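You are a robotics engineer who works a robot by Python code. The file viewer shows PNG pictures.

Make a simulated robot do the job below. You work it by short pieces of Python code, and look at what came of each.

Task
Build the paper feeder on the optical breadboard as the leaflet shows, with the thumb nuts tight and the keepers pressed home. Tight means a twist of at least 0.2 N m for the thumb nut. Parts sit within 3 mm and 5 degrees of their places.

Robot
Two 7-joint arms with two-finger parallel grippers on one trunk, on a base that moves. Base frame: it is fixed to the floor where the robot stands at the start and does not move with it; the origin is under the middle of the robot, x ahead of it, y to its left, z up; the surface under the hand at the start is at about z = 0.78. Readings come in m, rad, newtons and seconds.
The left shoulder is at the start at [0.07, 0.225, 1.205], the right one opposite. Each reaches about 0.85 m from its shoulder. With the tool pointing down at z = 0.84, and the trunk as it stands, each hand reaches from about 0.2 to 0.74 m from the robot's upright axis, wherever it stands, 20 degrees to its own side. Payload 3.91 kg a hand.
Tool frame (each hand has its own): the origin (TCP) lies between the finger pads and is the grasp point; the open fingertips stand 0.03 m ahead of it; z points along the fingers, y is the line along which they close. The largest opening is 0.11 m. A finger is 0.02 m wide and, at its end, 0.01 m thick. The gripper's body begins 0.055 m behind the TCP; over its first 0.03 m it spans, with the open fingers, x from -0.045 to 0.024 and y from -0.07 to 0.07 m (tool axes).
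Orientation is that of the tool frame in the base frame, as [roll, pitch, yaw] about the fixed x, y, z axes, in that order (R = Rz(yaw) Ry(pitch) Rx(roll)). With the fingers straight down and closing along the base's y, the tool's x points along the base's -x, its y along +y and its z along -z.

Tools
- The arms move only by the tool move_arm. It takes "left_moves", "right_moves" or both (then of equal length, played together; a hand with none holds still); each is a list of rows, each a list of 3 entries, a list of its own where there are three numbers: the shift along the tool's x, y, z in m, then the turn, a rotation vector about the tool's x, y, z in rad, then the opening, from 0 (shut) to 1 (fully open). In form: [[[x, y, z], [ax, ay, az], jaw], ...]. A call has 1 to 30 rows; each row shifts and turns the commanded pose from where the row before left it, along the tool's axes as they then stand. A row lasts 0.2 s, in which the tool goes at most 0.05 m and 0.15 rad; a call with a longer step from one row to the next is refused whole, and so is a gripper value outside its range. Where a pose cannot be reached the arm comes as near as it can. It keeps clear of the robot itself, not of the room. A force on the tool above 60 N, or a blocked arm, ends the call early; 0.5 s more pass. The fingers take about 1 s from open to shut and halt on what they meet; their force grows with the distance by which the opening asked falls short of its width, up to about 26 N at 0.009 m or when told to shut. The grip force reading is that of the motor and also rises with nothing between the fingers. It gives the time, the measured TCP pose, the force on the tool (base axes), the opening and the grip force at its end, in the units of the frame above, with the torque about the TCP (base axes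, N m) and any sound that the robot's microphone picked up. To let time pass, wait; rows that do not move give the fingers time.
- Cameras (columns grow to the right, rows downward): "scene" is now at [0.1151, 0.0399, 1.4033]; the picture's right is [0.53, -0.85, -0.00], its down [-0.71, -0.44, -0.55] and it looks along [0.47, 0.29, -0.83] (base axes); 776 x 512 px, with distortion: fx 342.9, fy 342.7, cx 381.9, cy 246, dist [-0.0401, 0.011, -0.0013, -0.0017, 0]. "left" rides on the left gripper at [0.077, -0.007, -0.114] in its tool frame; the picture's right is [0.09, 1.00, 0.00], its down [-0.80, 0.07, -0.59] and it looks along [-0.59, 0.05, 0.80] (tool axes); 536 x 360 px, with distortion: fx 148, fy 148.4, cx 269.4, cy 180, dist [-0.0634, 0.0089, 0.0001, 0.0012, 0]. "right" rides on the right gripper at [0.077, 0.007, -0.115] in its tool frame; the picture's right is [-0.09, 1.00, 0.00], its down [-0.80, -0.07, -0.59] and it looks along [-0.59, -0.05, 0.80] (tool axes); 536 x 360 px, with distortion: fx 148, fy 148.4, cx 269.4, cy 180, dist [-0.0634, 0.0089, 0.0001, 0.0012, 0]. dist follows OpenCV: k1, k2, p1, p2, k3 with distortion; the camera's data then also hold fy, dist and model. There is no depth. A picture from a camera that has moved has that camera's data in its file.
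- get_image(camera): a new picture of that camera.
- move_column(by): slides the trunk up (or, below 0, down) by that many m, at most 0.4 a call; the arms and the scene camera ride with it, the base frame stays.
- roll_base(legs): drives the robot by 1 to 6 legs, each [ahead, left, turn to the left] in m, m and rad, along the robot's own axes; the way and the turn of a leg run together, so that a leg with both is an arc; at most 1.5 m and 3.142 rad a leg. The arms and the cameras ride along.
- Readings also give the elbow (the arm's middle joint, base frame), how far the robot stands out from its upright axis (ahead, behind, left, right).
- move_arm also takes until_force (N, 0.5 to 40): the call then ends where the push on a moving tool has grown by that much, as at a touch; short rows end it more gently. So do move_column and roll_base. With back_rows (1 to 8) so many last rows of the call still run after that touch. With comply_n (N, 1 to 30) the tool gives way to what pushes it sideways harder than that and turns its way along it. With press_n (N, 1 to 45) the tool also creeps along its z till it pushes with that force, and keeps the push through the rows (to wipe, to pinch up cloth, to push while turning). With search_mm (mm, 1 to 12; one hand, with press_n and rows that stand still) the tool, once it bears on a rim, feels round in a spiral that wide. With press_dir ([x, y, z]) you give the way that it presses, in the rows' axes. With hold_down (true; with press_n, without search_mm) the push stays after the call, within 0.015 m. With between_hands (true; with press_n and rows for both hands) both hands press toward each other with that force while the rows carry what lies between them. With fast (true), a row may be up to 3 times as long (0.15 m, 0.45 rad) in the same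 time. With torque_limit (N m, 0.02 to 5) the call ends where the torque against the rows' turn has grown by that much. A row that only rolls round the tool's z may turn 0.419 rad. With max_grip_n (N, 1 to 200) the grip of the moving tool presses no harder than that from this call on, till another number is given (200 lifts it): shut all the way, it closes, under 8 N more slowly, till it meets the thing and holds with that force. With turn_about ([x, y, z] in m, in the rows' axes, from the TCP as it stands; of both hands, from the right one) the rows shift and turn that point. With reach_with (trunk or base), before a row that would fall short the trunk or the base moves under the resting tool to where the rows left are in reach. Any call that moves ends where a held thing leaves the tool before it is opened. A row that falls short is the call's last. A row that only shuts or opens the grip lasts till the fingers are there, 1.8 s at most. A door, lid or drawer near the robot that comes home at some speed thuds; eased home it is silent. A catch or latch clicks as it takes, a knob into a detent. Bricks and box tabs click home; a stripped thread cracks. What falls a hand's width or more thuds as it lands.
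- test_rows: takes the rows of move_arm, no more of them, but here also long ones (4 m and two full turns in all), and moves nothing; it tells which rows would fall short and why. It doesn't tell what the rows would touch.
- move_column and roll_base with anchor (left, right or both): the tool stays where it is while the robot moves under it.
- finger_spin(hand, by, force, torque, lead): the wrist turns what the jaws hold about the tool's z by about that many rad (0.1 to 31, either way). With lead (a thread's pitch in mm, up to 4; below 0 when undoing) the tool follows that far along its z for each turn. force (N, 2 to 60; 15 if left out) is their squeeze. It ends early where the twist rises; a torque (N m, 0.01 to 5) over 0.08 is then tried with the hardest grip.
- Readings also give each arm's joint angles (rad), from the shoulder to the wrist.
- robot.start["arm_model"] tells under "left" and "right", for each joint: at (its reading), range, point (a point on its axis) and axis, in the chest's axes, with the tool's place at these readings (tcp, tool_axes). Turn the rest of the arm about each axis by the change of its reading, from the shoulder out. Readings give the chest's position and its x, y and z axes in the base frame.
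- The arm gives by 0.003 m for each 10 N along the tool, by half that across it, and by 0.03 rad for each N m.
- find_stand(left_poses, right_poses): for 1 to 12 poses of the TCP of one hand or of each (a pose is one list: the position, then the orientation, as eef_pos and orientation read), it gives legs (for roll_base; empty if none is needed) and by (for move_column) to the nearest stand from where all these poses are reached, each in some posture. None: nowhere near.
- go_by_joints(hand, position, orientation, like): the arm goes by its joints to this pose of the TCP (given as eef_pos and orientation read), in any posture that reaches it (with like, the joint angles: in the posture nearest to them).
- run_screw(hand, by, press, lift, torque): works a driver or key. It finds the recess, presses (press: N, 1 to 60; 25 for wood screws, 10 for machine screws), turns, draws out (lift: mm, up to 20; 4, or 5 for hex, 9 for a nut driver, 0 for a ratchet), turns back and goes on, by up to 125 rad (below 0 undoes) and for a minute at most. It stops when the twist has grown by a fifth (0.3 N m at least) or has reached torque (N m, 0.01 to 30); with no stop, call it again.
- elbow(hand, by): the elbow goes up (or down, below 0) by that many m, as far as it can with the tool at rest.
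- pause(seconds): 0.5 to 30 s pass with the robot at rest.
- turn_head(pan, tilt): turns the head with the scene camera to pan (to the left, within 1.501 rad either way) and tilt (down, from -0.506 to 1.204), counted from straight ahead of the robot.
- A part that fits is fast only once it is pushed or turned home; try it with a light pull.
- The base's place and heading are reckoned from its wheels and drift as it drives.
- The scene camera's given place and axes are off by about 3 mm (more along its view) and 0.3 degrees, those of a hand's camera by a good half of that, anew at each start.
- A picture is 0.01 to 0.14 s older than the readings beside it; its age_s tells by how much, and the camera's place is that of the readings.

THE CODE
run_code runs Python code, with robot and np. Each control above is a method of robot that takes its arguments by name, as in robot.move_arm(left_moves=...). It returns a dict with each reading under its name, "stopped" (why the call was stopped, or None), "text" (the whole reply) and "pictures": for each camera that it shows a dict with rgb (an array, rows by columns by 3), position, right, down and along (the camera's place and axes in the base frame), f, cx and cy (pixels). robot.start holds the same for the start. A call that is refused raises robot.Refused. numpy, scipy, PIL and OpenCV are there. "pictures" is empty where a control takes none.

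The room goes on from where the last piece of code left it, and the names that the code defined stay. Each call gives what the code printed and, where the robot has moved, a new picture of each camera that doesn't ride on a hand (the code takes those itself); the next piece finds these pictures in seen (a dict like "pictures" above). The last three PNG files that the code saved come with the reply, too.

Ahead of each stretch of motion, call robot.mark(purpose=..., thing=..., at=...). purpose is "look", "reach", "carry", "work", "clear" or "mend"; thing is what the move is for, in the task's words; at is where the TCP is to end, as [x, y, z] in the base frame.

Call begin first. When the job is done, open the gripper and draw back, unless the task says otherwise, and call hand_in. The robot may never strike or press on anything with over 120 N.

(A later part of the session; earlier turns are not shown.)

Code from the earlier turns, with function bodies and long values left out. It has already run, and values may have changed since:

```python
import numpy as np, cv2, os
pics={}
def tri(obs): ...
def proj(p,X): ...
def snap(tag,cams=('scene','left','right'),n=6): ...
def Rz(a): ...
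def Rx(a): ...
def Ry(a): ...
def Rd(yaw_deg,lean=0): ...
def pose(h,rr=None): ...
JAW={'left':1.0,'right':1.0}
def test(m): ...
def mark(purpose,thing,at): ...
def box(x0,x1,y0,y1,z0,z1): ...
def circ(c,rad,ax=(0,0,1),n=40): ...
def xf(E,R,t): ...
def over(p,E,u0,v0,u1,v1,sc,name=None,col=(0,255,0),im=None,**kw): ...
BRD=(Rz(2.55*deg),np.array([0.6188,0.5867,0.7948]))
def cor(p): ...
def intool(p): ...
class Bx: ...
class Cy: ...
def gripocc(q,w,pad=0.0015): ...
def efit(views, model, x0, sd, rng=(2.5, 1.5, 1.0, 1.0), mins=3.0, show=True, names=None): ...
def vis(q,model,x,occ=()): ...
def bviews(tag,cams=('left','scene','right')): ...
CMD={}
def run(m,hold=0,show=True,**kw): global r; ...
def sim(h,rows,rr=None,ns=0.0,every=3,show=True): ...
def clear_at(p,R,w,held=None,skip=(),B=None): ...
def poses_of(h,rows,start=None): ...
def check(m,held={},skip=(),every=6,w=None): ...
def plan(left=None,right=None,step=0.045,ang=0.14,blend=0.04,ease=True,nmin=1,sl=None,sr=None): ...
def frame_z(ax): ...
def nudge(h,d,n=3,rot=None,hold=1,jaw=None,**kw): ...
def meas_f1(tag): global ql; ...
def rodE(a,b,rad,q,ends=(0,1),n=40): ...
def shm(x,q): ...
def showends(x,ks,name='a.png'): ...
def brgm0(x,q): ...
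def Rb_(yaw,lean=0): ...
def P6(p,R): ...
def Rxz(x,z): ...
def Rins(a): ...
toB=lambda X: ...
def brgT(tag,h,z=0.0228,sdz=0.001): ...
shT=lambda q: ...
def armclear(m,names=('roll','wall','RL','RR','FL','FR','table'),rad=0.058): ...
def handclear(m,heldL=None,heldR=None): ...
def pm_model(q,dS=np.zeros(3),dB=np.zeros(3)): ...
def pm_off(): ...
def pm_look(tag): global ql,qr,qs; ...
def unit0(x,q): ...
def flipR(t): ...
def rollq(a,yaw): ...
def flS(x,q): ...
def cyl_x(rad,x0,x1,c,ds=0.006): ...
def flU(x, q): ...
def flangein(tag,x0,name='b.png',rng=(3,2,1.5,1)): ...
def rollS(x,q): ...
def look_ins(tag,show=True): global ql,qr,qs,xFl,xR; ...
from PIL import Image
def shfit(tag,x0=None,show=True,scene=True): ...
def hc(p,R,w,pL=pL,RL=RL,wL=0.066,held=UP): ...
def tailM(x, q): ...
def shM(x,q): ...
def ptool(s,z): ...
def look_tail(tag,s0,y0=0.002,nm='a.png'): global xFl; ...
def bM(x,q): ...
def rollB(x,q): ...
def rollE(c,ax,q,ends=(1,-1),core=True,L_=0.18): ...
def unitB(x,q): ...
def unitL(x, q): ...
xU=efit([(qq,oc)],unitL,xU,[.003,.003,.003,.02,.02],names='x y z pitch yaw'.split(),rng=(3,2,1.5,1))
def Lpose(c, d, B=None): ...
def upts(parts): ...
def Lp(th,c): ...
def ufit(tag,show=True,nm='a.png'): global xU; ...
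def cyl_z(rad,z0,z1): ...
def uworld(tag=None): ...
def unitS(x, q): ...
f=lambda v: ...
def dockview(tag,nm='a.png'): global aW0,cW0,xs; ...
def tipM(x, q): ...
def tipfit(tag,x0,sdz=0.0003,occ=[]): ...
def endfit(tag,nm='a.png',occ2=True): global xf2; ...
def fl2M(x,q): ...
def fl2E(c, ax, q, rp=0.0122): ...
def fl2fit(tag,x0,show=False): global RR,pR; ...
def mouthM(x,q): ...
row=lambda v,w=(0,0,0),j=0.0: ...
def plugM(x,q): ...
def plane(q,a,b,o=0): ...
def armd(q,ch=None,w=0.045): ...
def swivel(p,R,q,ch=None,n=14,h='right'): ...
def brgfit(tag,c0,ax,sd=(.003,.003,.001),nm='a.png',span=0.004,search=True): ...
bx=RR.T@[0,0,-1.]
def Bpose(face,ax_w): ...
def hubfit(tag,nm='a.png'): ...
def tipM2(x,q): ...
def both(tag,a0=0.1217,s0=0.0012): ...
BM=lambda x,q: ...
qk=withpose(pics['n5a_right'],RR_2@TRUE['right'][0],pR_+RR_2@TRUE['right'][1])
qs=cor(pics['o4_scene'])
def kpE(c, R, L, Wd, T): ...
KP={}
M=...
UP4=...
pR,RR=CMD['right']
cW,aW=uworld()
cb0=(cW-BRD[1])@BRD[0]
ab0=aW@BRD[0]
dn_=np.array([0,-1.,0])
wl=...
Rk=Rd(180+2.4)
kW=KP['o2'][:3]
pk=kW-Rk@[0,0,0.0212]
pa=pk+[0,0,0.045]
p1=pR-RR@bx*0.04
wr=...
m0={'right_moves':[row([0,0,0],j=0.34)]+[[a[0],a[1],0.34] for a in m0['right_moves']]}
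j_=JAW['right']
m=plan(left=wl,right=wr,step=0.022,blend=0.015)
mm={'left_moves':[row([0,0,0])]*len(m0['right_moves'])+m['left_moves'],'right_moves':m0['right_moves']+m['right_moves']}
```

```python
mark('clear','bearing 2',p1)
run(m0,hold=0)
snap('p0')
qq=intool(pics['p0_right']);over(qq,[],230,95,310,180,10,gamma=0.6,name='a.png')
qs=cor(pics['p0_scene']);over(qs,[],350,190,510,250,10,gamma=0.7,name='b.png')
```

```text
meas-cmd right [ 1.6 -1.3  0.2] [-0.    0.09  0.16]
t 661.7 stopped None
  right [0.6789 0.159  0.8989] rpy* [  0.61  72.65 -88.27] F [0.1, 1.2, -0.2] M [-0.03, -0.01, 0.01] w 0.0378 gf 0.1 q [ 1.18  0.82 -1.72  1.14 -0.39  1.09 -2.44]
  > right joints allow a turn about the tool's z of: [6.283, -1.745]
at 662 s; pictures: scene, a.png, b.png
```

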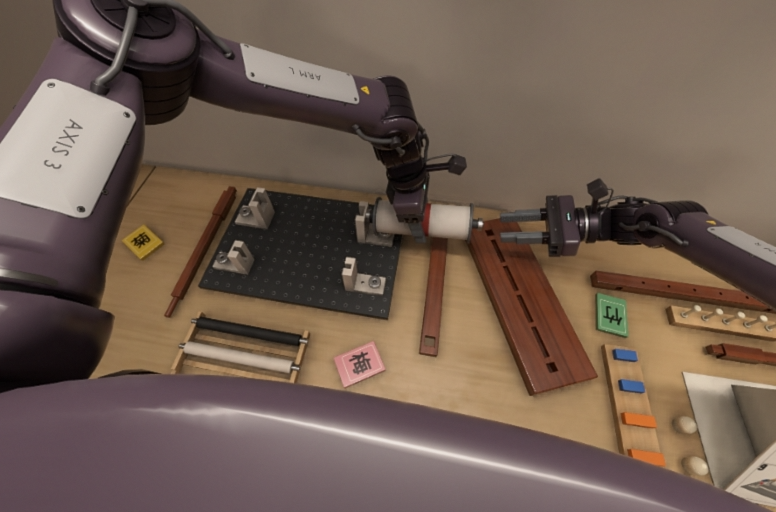

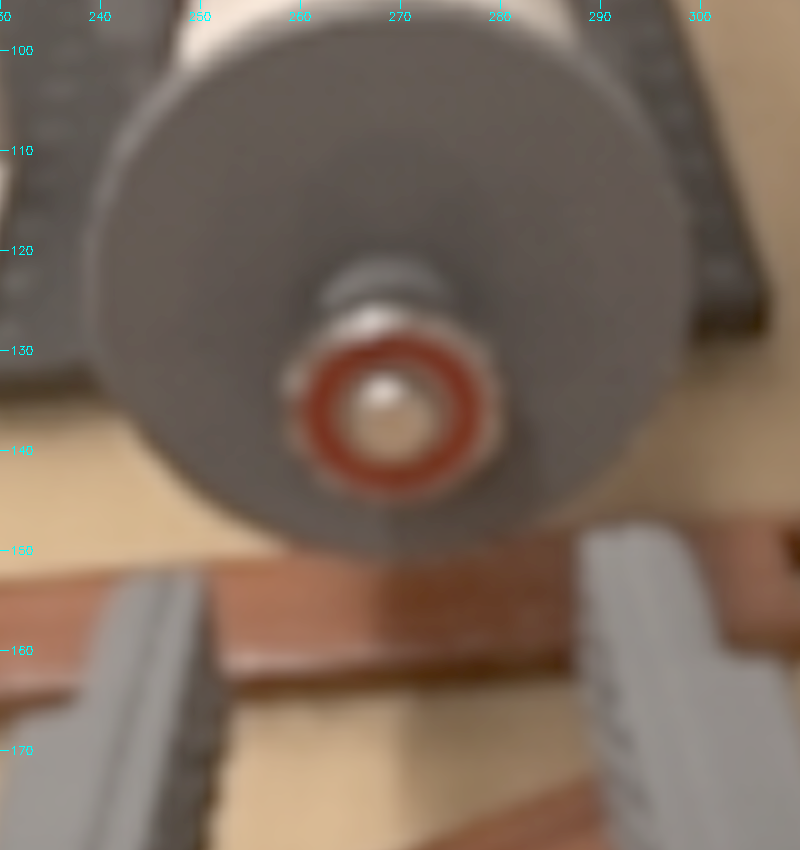

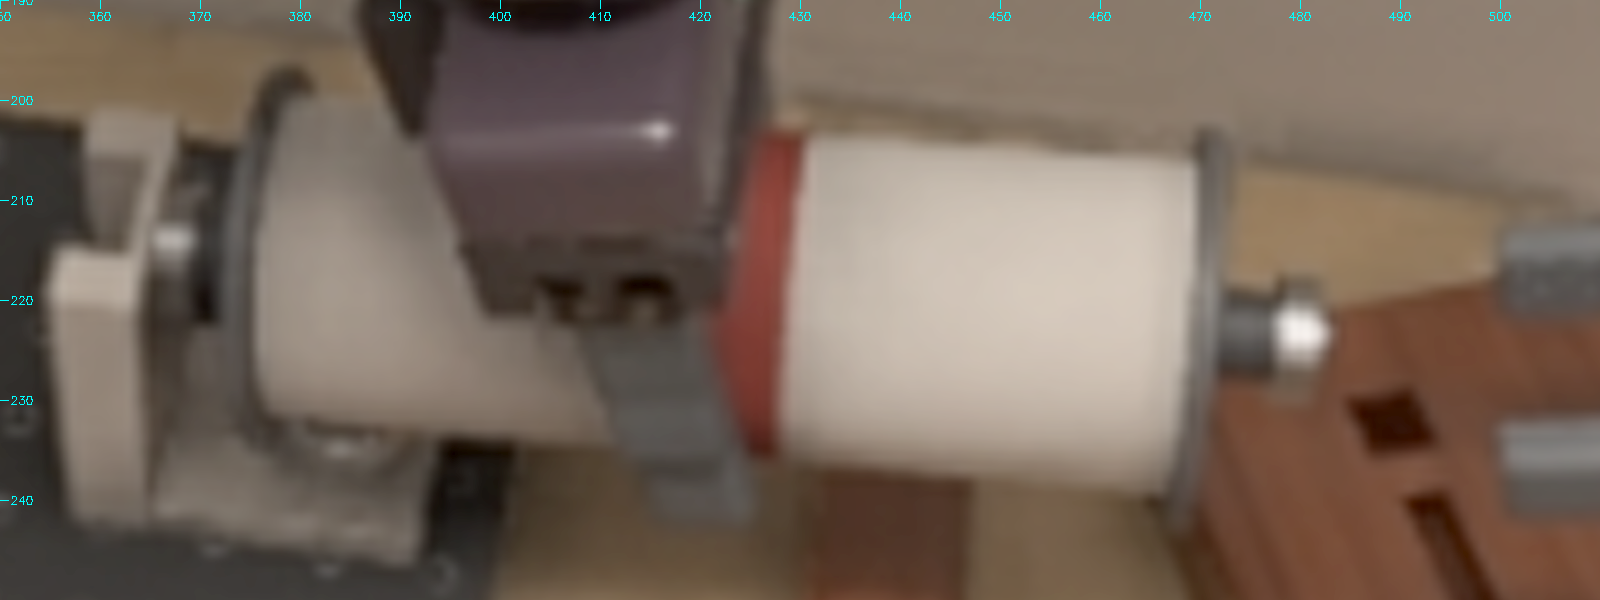

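```python
wl=[(*Lpose(cb0+[0,-0.008,0.003],[0,-1,0.05]),0.0),(*Lpose([0.05,-0.247,0.115],dn_),0.0),(*Lpose([0.05,-0.24,0.140],dn_),0.0),(*Lpose([0.05,-0.01,0.140],dn_),0.0),(*Lpose([0.05,0.002,0.128],dn_),0.0)]
m=plan(left=wl,right=wr,step=0.02,blend=0.015)
test(m);print([round(min(v for k,v in clear_at(p,R,0.065,UP4).items() if k[1] in('RR','RL'))*1000) for p,R,w in poses_of('left',m['left_moves'])])
mark('carry','roll unit into the rear brackets',Lpose([0.05,0.002,0.06],dn_)[0])
run(m,hold=1)
snap('p1');ufit('p1',False)
Image.fromarray(pics['p1_left']['rgb'][0:200,130:430]).resize((1500,1000),Image.LANCZOS).save('a.png')
qs=cor(pics['p1_scene']);over(qs,[],225,150,395,260,9,gamma=0.8,name='b.png')
Image.fromarray(pics['p1_right']['rgb']).resize((1340,900),Image.LANCZOS).save('c.png')
```

```text
21 rows: every row is in reach
[3, 7, 8, 9, 14, 22, 26, 25, 21, 19, 16, 16, 16, 16, 17, 21, 23, 23, 23, 23, 23, 23, 23, 23, 23, 23, 23, 23, 23, 23, 23, 23, 23, 19, 16, 16, 16, 15, 12, 12, 12, 10]
  meas-cmd left [ 0.4 -1.7 -0.1] [ 0.11  0.13 -0.23]
  meas-cmd right [1.5 1.  0.8] [0.13 0.41 0.29]
t 667.3 stopped None
  left [0.6703 0.5834 0.9318] rpy* [ 0.09 11.   90.91] F [0.4, 0.2, -5.2] M [0.02, 0.01, 0.01] w 0.065 gf 25.9 q [ 1.87  0.77 -2.22  1.48 -1.02  0.39 -2.38]
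  right [ 0.3873 -0.0747  0.8747] rpy* [  -0.15   -0.4  -177.31] F [-0.1, -0.4, -0.3] M [0.01, -0.02, -0.02] w 0.0677 gf 0.0 q [ 1.4   1.77 -1.84  2.23 -1.2  -0.23 -1.22]
  > left joints allow a turn about the tool's z of: [0.698, -5.585]
  > right joints allow a turn about the tool's z of: [4.189, -1.745]
pts [115] rms 0.21
  x=3.34(0.03) y=0.16(0.08) z=7.06(0.17) pitch=-191.32(2.92) yaw=-3.79(1.33)
centre board [0.0503 0.0003 0.1278] axis [-0.0037 -1.      0.0007]
at 667 s; pictures: scene, a.png, b.png, c.png
```

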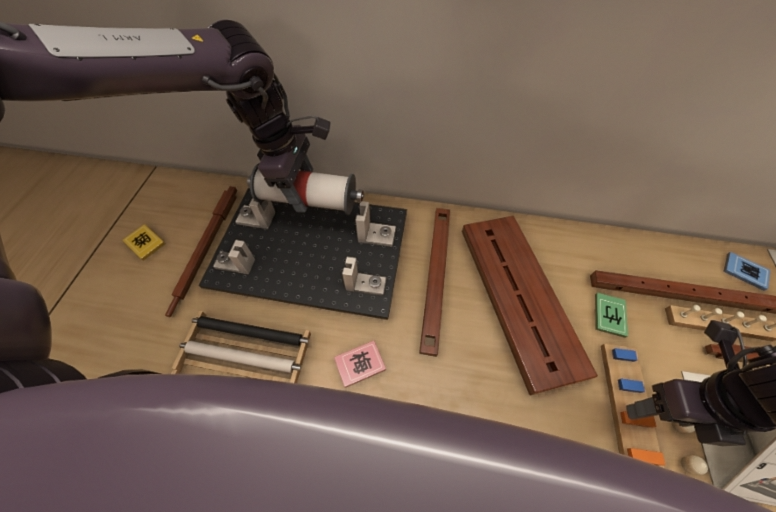

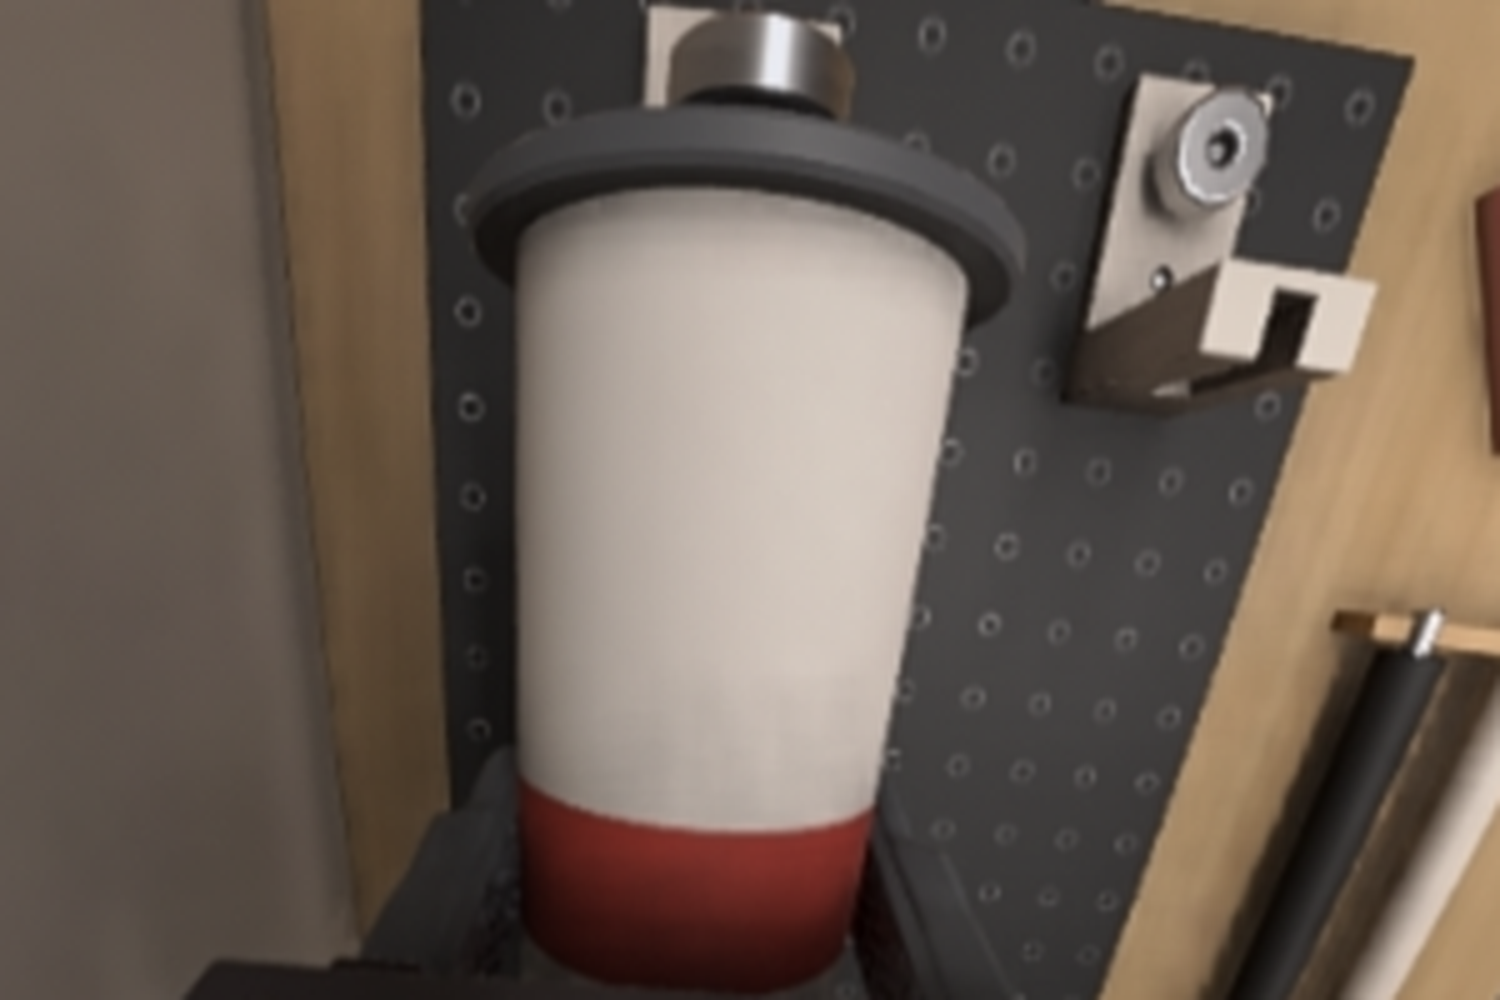

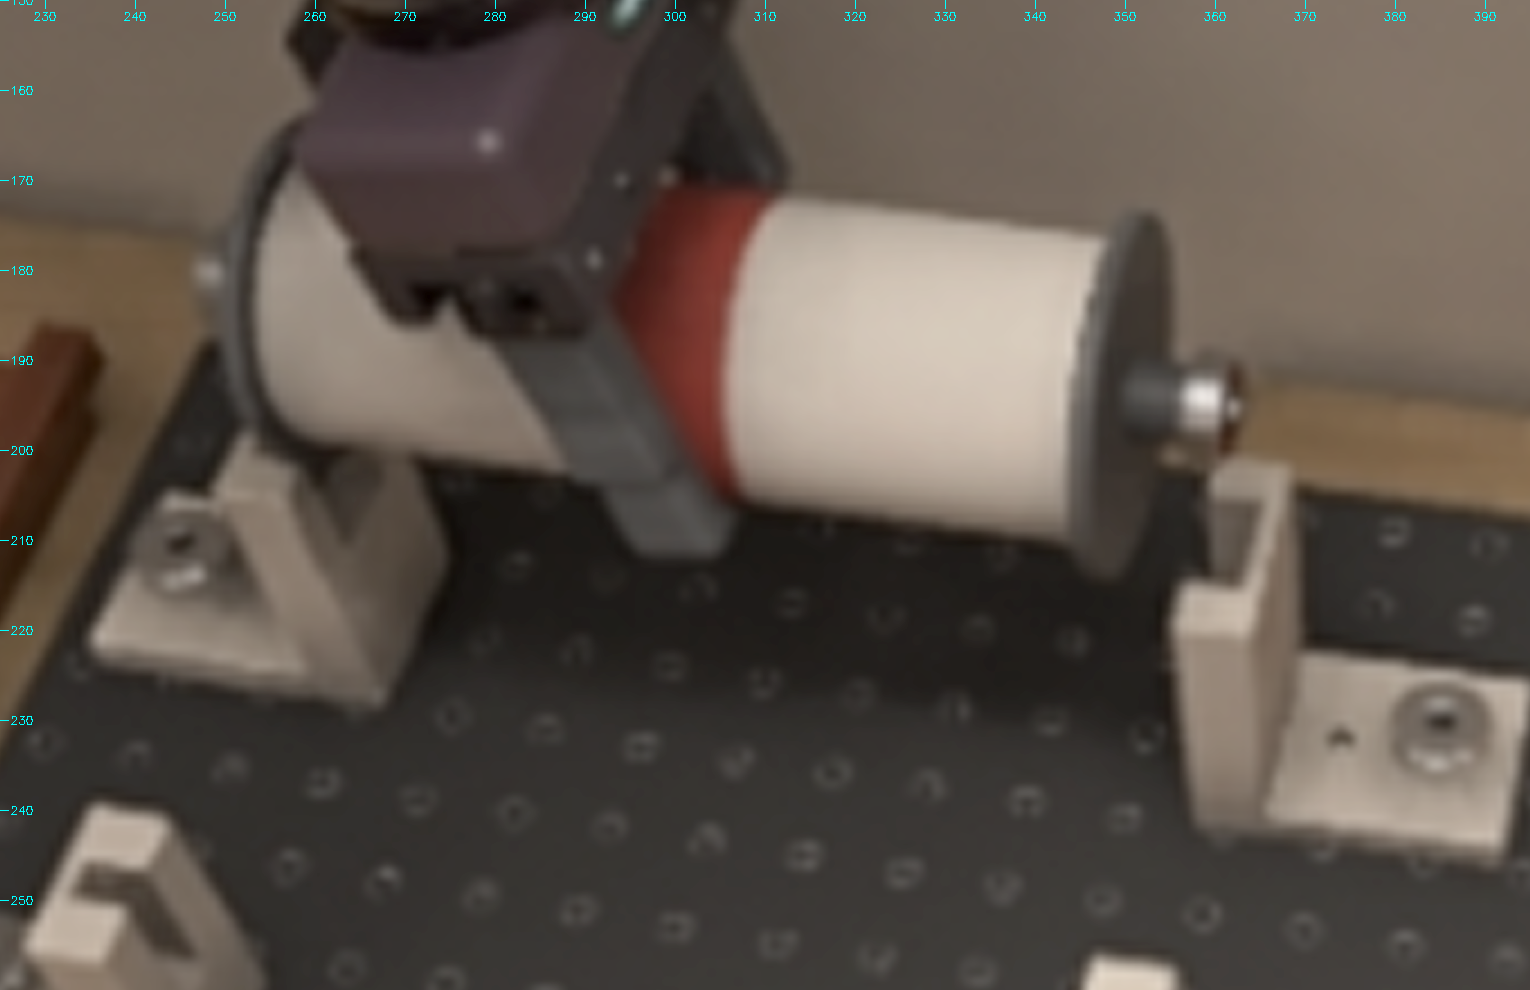

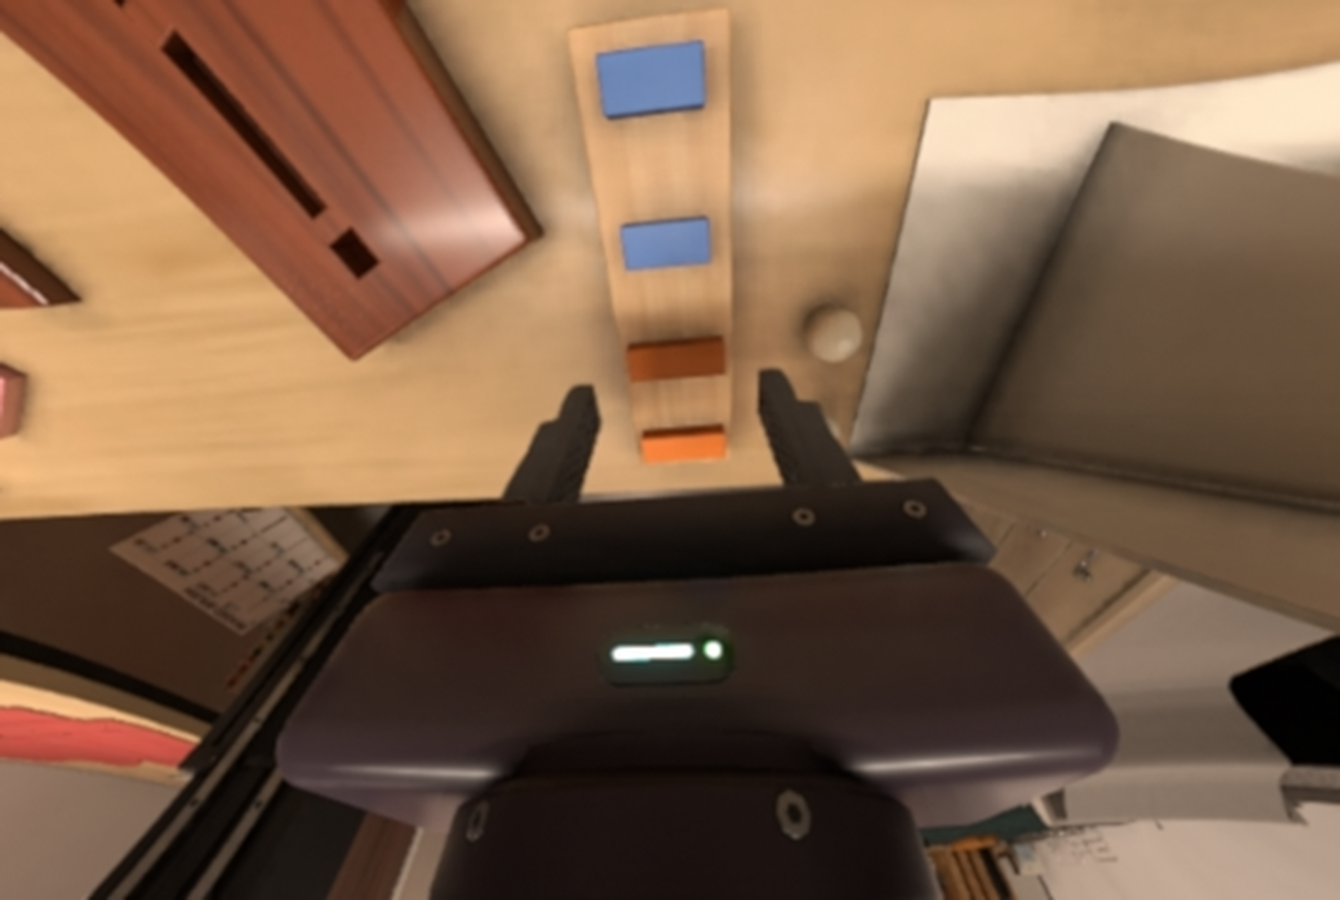

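```python
def rearE(sg,H=0.0835):
    y0,y1,yw=sg*0.106,sg*0.123,sg*0.1195;P=np.array([[0.0253,y0],[0.0253,y1],[0.0747,y1],[0.0747,y0],[0.0632,y0],[0.0632,yw],[0.0368,yw],[0.0368,y0],[0.0253,y0]])
    E=[np.linspace(np.r_[P[i],H],np.r_[P[i+1],H],8) for i in range(8)]+[np.linspace(np.r_[P[i],0.008],np.r_[P[i],H],12) for i in range(4)];return E
def placeview(tag):
    V=bviews(tag,('left','scene'));ql=V['left'];qs=V['scene'];c=ql['tcp']+ql['Rt']@xU[:3];a=ql['Rt']@Ry(xU[3])@Rz(xU[4])@[1,0,0]
    print('left cam: centre',c,'axis',a,'tip',c+a*0.1202,'tail',c-a*0.116)
    oc=gripocc(ql,0.065,0.004)+[Bx(-.05,.04,-.06,.06,-.25,-.05).mv(ql['Rt'],ql['tcp'])]
    def M(x,q):
        cc=c+x[:3];aa=Rz(x[3])@Rx(x[4])@a;E,O=rollE(cc,aa,q,ends=(),core=False);F=frame_z(aa)
        E+=circ(cc+aa*0.0903,0.033,aa,n=61)[:0]+circ(cc+aa*0.0946,0.0396,aa,n=81)+circ(cc-aa*0.0902,0.0331,aa,n=61)+circ(cc+aa*0.0904,0.0396,aa,n=81)
        return E,O+[Cy(0.0393,0.0906,0.0944,F,cc),Cy(0.0393,-0.0944,-0.0906,F,cc)]
    x=efit([(qs,oc)],M,[0,0,0,0,0],[.002,.002,.001,.005,.005],names='x y z yaw pitch'.split(),rng=(1.5,1,1));cs=c+x[:3]
    print('scene: centre',cs)
    E=vis(qs,M,x,oc)+rearE(1)+rearE(-1)+circ(cs+a*0.1165,0.013,a)+circ(cs+a*0.1202,0.004,a)+circ(cs-a*0.116,0.013,a)
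    u,v=proj(qs,cs)[0];over(qs,E,u-60,v-35,u+80,v+45,11,gamma=0.8,name='b.png')
    over(ql,rearE(-1)+circ(c+a*0.1165,0.013,a)+circ(c+a*0.1202,0.004,a),220,0,345,75,11,gamma=0.7,name='a.png');return c,a,cs
c,a,cs=placeview('p1')
```

```text
holes 39 rms 0.08 board [0.6182 0.5767 0.7976] rpy [-0.05  0.12  1.25]
holes 93 rms 0.11 board [0.6197 0.577  0.7979] rpy [ 0.03 -0.07  1.33]
left cam: centre [0.0507 0.0005 0.1281] axis [-0.0036 -1.      0.0012] tip [ 0.0503 -0.1197  0.1282] tail [0.0511 0.1165 0.1279]
pts [205] rms 0.16
  x=1.03(0.45) y=0.32(0.21) z=-0.68(0.56) yaw=-0.41(1.78) pitch=-1.87(2.10)
scene: centre [0.0517 0.0008 0.1274]
at 667 s; pictures: b.png, a.png
```

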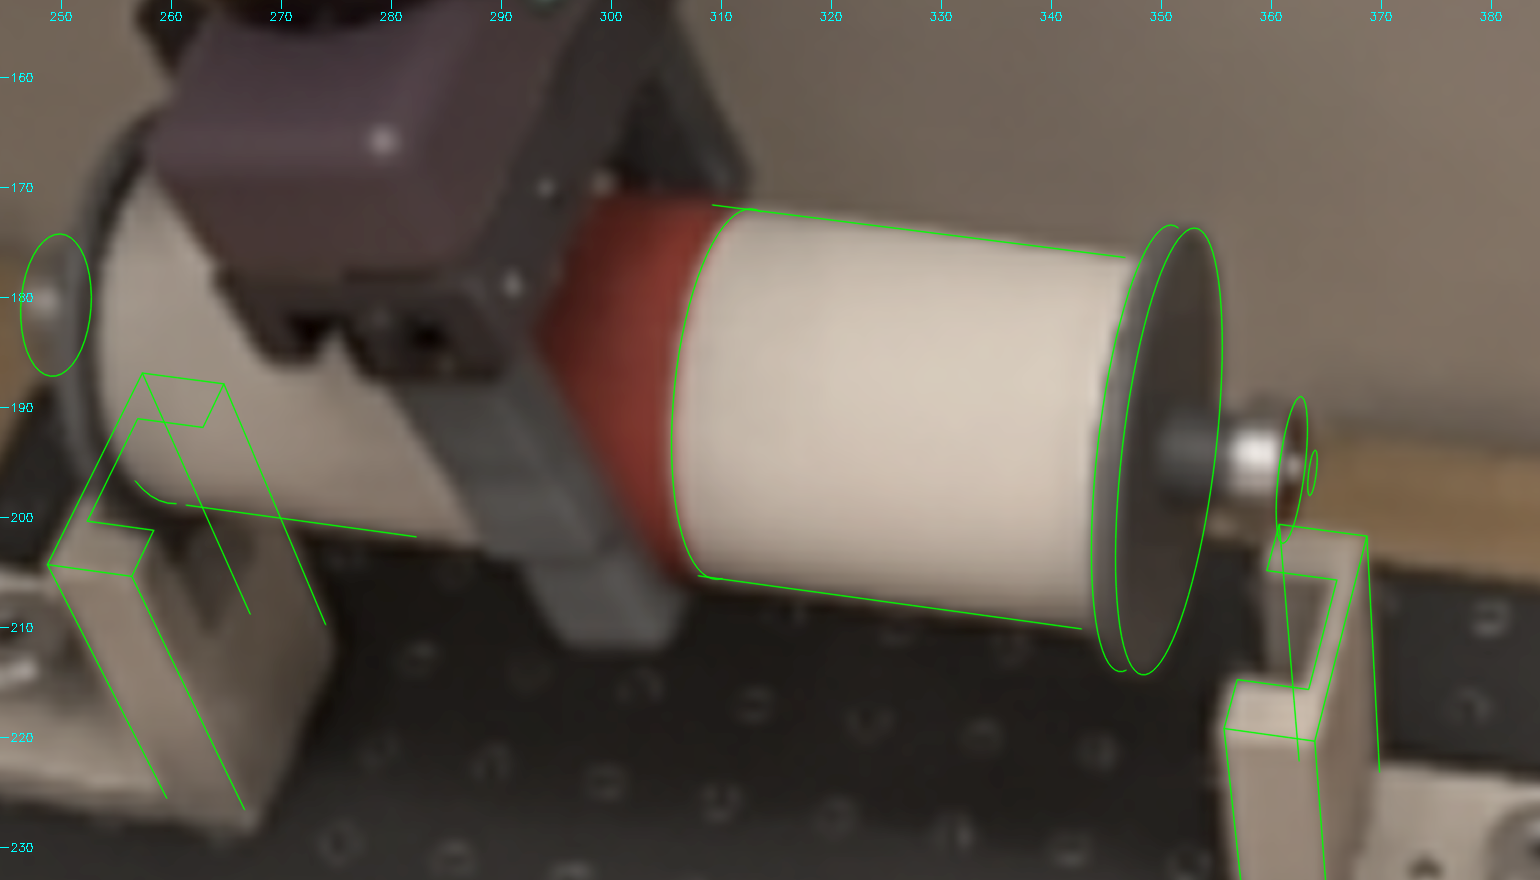

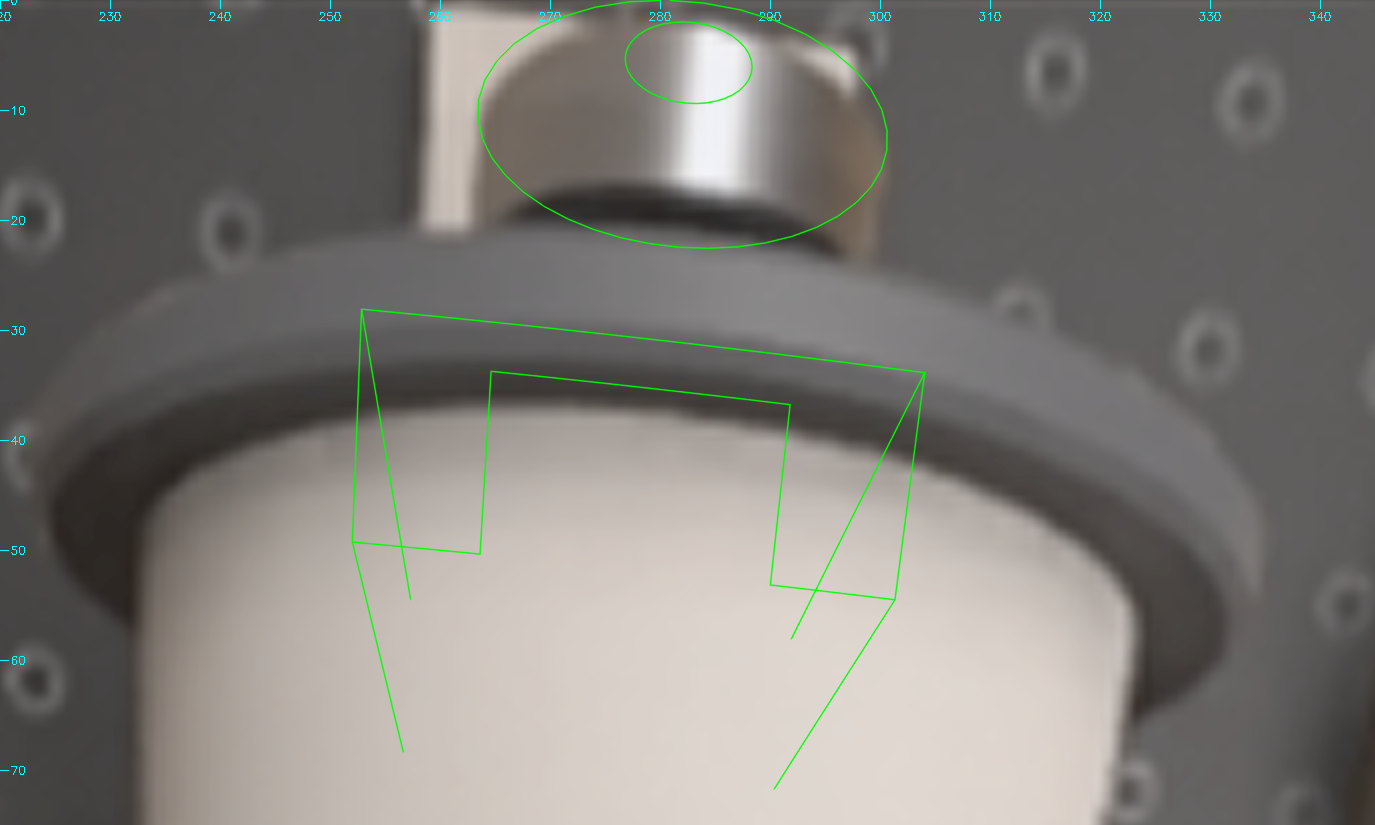

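```python
def kfit(tag,c0,yaw0,L,h='right',nm='c.png',R0=None,sd=(.003,.003,.002,.03,0.003,0.003),T=0.0102,zoom=12):
    qq=intool(pics[tag+'_'+h]);rd=pics[tag+'_'+h]['read'];oc=gripocc(qq,rd[h+'_grip_width'],0.001)
    R0=R0 if R0 is not None else pose(h,rd)[1].T@Rz(np.pi/2+yaw0)
    M=lambda x,q:kpE(x[:3],R0@Rz(x[3])@Rx(x[4])@Ry(x[5]),L,0.0173,T)
    x=efit([(qq,oc)],M,np.r_[c0,0,0,0],sd,names='x y z yaw roll tilt'.split(),rng=(2.5,2,1.5,1),mins=2);u,v=proj(qq,x[:3])[0]
    if nm: over(qq,vis(qq,M,x,oc),u-50,v-28,u+50,v+28,zoom,gamma=0.8,name=nm)
    return x[:3],R0@Rz(x[3])@Rx(x[4])@Ry(x[5])
pR,RR=pose('right');kc,kR=kfit('p1',RR.T@(KP['o2'][:3]-pR),0.042,0.0495);print(kR)
pc,Rc=CMD['right'];Rk=Rc@Rxz(kR[:,1]*np.sign(kR[0,1]),-kR[:,2]);pk=pc+Rc@kc-Rk@[0,0,0.0212]
pl,Rl=CMD['left'];pl2=pl+BRD[0]@np.array([-0.0009,0.001,-0.027]);Rl2=Rz(0.003)@Rl
m=plan(left=[(pl2,Rl2,0.0)],right=[(pk+[0,0,0.015],Rk,0.57),(pk+[0,0,0.0015],Rk,0.55)],step=0.012,blend=0.005);test(m)
run(m,hold=1)
snap('p2');ufit('p2',False);c,a,cs=placeview('p2')
kc,kR=kfit('p2',[0,0,0.0227],0.042,0.0495)
```

```text
pts [96] rms 0.16
  x=0.13(0.25) y=-0.24(0.10) z=64.42(0.61) yaw=5.67(4.93) roll=1.14(2.94) tilt=0.10(2.99)
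[[-0.0007 -1.     -0.0059]
 [-1.      0.0007 -0.0027]
 [ 0.0027  0.0059 -1.    ]]
5 rows: every row is in reach
  meas-cmd left [-0.5 -2.1 -1. ] [ 0.11  0.13 -0.4 ]
  meas-cmd right [0.1 0.7 2.5] [ 0.06  0.05 -0.2 ]
t 668.5 stopped None
  left [0.6685 0.5839 0.9039] rpy* [ 0.09 11.   90.91] F [-0.9, -0.4, -4.7] M [0.0, 0.02, -0.05] w 0.065 gf 26.0 q [ 1.81  0.76 -2.22  1.46 -0.97  0.36 -2.39]
  right [ 0.3859 -0.0747  0.8346] rpy* [   0.09    0.29 -177.77] F [-0.3, 0.0, 0.6] M [0.01, 0.0, -0.01] w 0.0609 gf 0.0 q [ 1.32  1.71 -1.92  2.16 -1.02 -0.3  -1.26]
  > left joints allow a turn about the tool's z of: [0.698, -5.585]
  > right joints allow a turn about the tool's z of: [4.189, -1.745]
pts [112] rms 0.2
  x=3.35(0.03) y=0.22(0.08) z=7.11(0.17) pitch=-190.14(2.94) yaw=-4.60(1.34)
centre board [0.0484 0.0009 0.0999] axis [-0.0029 -1.      0.0019]
holes 42 rms 0.07 board [0.618  0.5773 0.7979] rpy [0.14 0.24 1.29]
holes 88 rms 0.12 board [0.6199 0.577  0.7979] rpy [ 0.05 -0.07  1.34]
left cam: centre [0.0486 0.0014 0.0994] axis [-0.003  -1.      0.0032] tip [ 0.0482 -0.1188  0.0998] tail [0.0489 0.1174 0.099 ]
pts [200] rms 0.16
  x=0.86(0.47) y=0.20(0.23) z=-0.51(0.60) yaw=-1.81(1.89) pitch=-0.11(2.28)
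scene: centre [0.0494 0.0016 0.0989]
pts [90] rms 0.18
  x=1.70(0.21) y=0.02(0.09) z=20.71(0.39) yaw=5.29(5.07) roll=-1.26(2.94) tilt=-0.05(2.98)
at 669 s; pictures: scene, b.png, a.png, c.png
```

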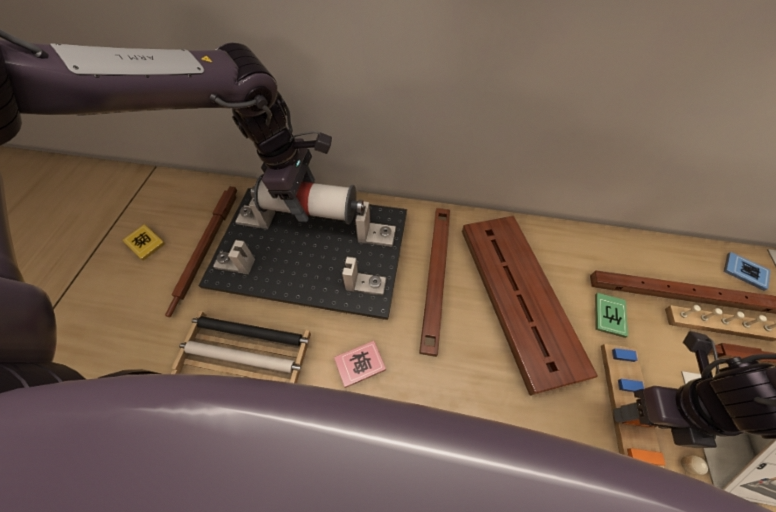

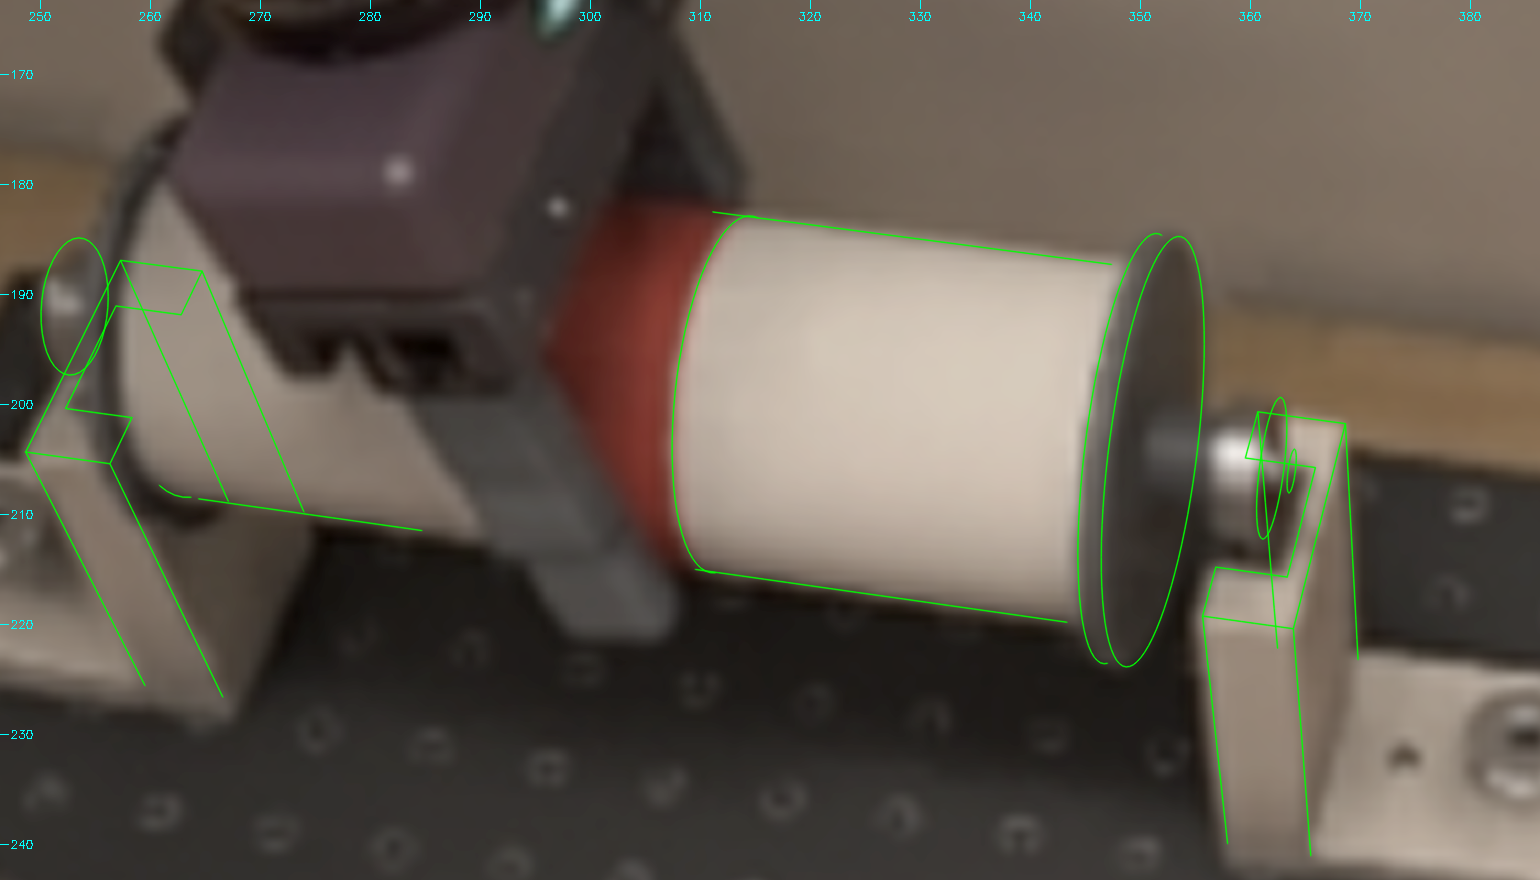

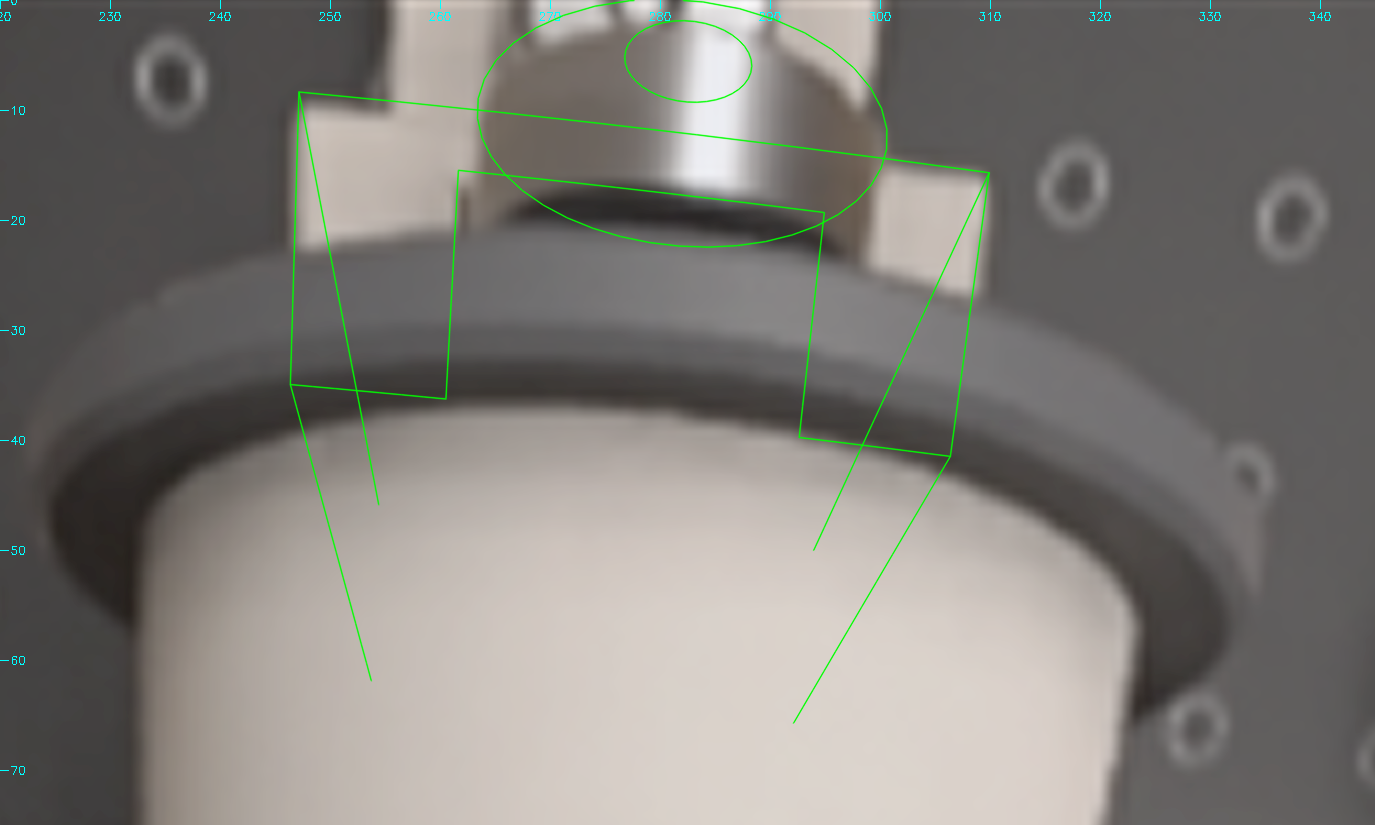

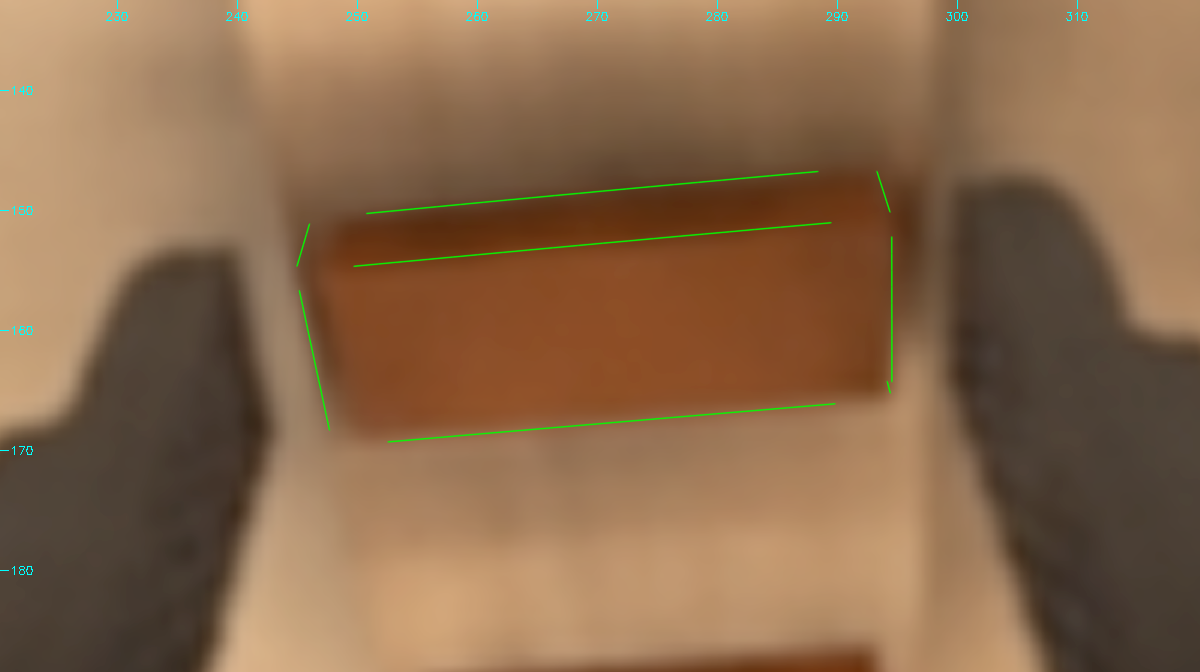

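```python
pl,Rl=CMD['left'];f=lambda v:row(Rl.T@BRD[0]@np.array(v))
run({'left_moves':[f([0.001,0,-0.001])]+[f([0,0,-0.002])]*7},hold=2,until_force=2.5)
snap('p3',cams=('scene','left'));ufit('p3',False);c,a,cs=placeview('p3')
```

```text
meas-cmd left [ 0.9 -0.7 -1. ] [ 0.11  0.13 -0.28]
t 670.7 stopped None
  left [0.6709 0.5854 0.8889] rpy* [ 0.09 11.   91.02] F [-1.6, 0.2, -4.3] M [0.04, 0.01, 0.03] w 0.065 gf 25.7 q [ 1.77  0.75 -2.23  1.43 -0.94  0.36 -2.4 ]
  > left joints allow a turn about the tool's z of: [0.698, -5.585]
pts [112] rms 0.2
  x=3.35(0.03) y=0.21(0.08) z=7.17(0.17) pitch=-189.28(2.94) yaw=-4.26(1.34)
centre board [0.0509 0.0023 0.0848] axis [-0.0013 -1.      0.0027]
holes 41 rms 0.08 board [0.6173 0.5769 0.7989] rpy [0.11 0.25 1.24]
holes 85 rms 0.10 board [0.6198 0.5769 0.798 ] rpy [ 0.04 -0.12  1.32]
left cam: centre [0.0507 0.0029 0.0842] axis [-0.0017 -1.      0.0039] tip [ 0.0505 -0.1173  0.0847] tail [0.0509 0.1189 0.0838]
pts [192] rms 0.16
  x=0.84(0.49) y=0.25(0.24) z=-0.39(0.64) yaw=1.20(2.03) pitch=2.18(2.47)
scene: centre [0.0516 0.0032 0.0838]
at 671 s; pictures: scene, b.png, a.png
```

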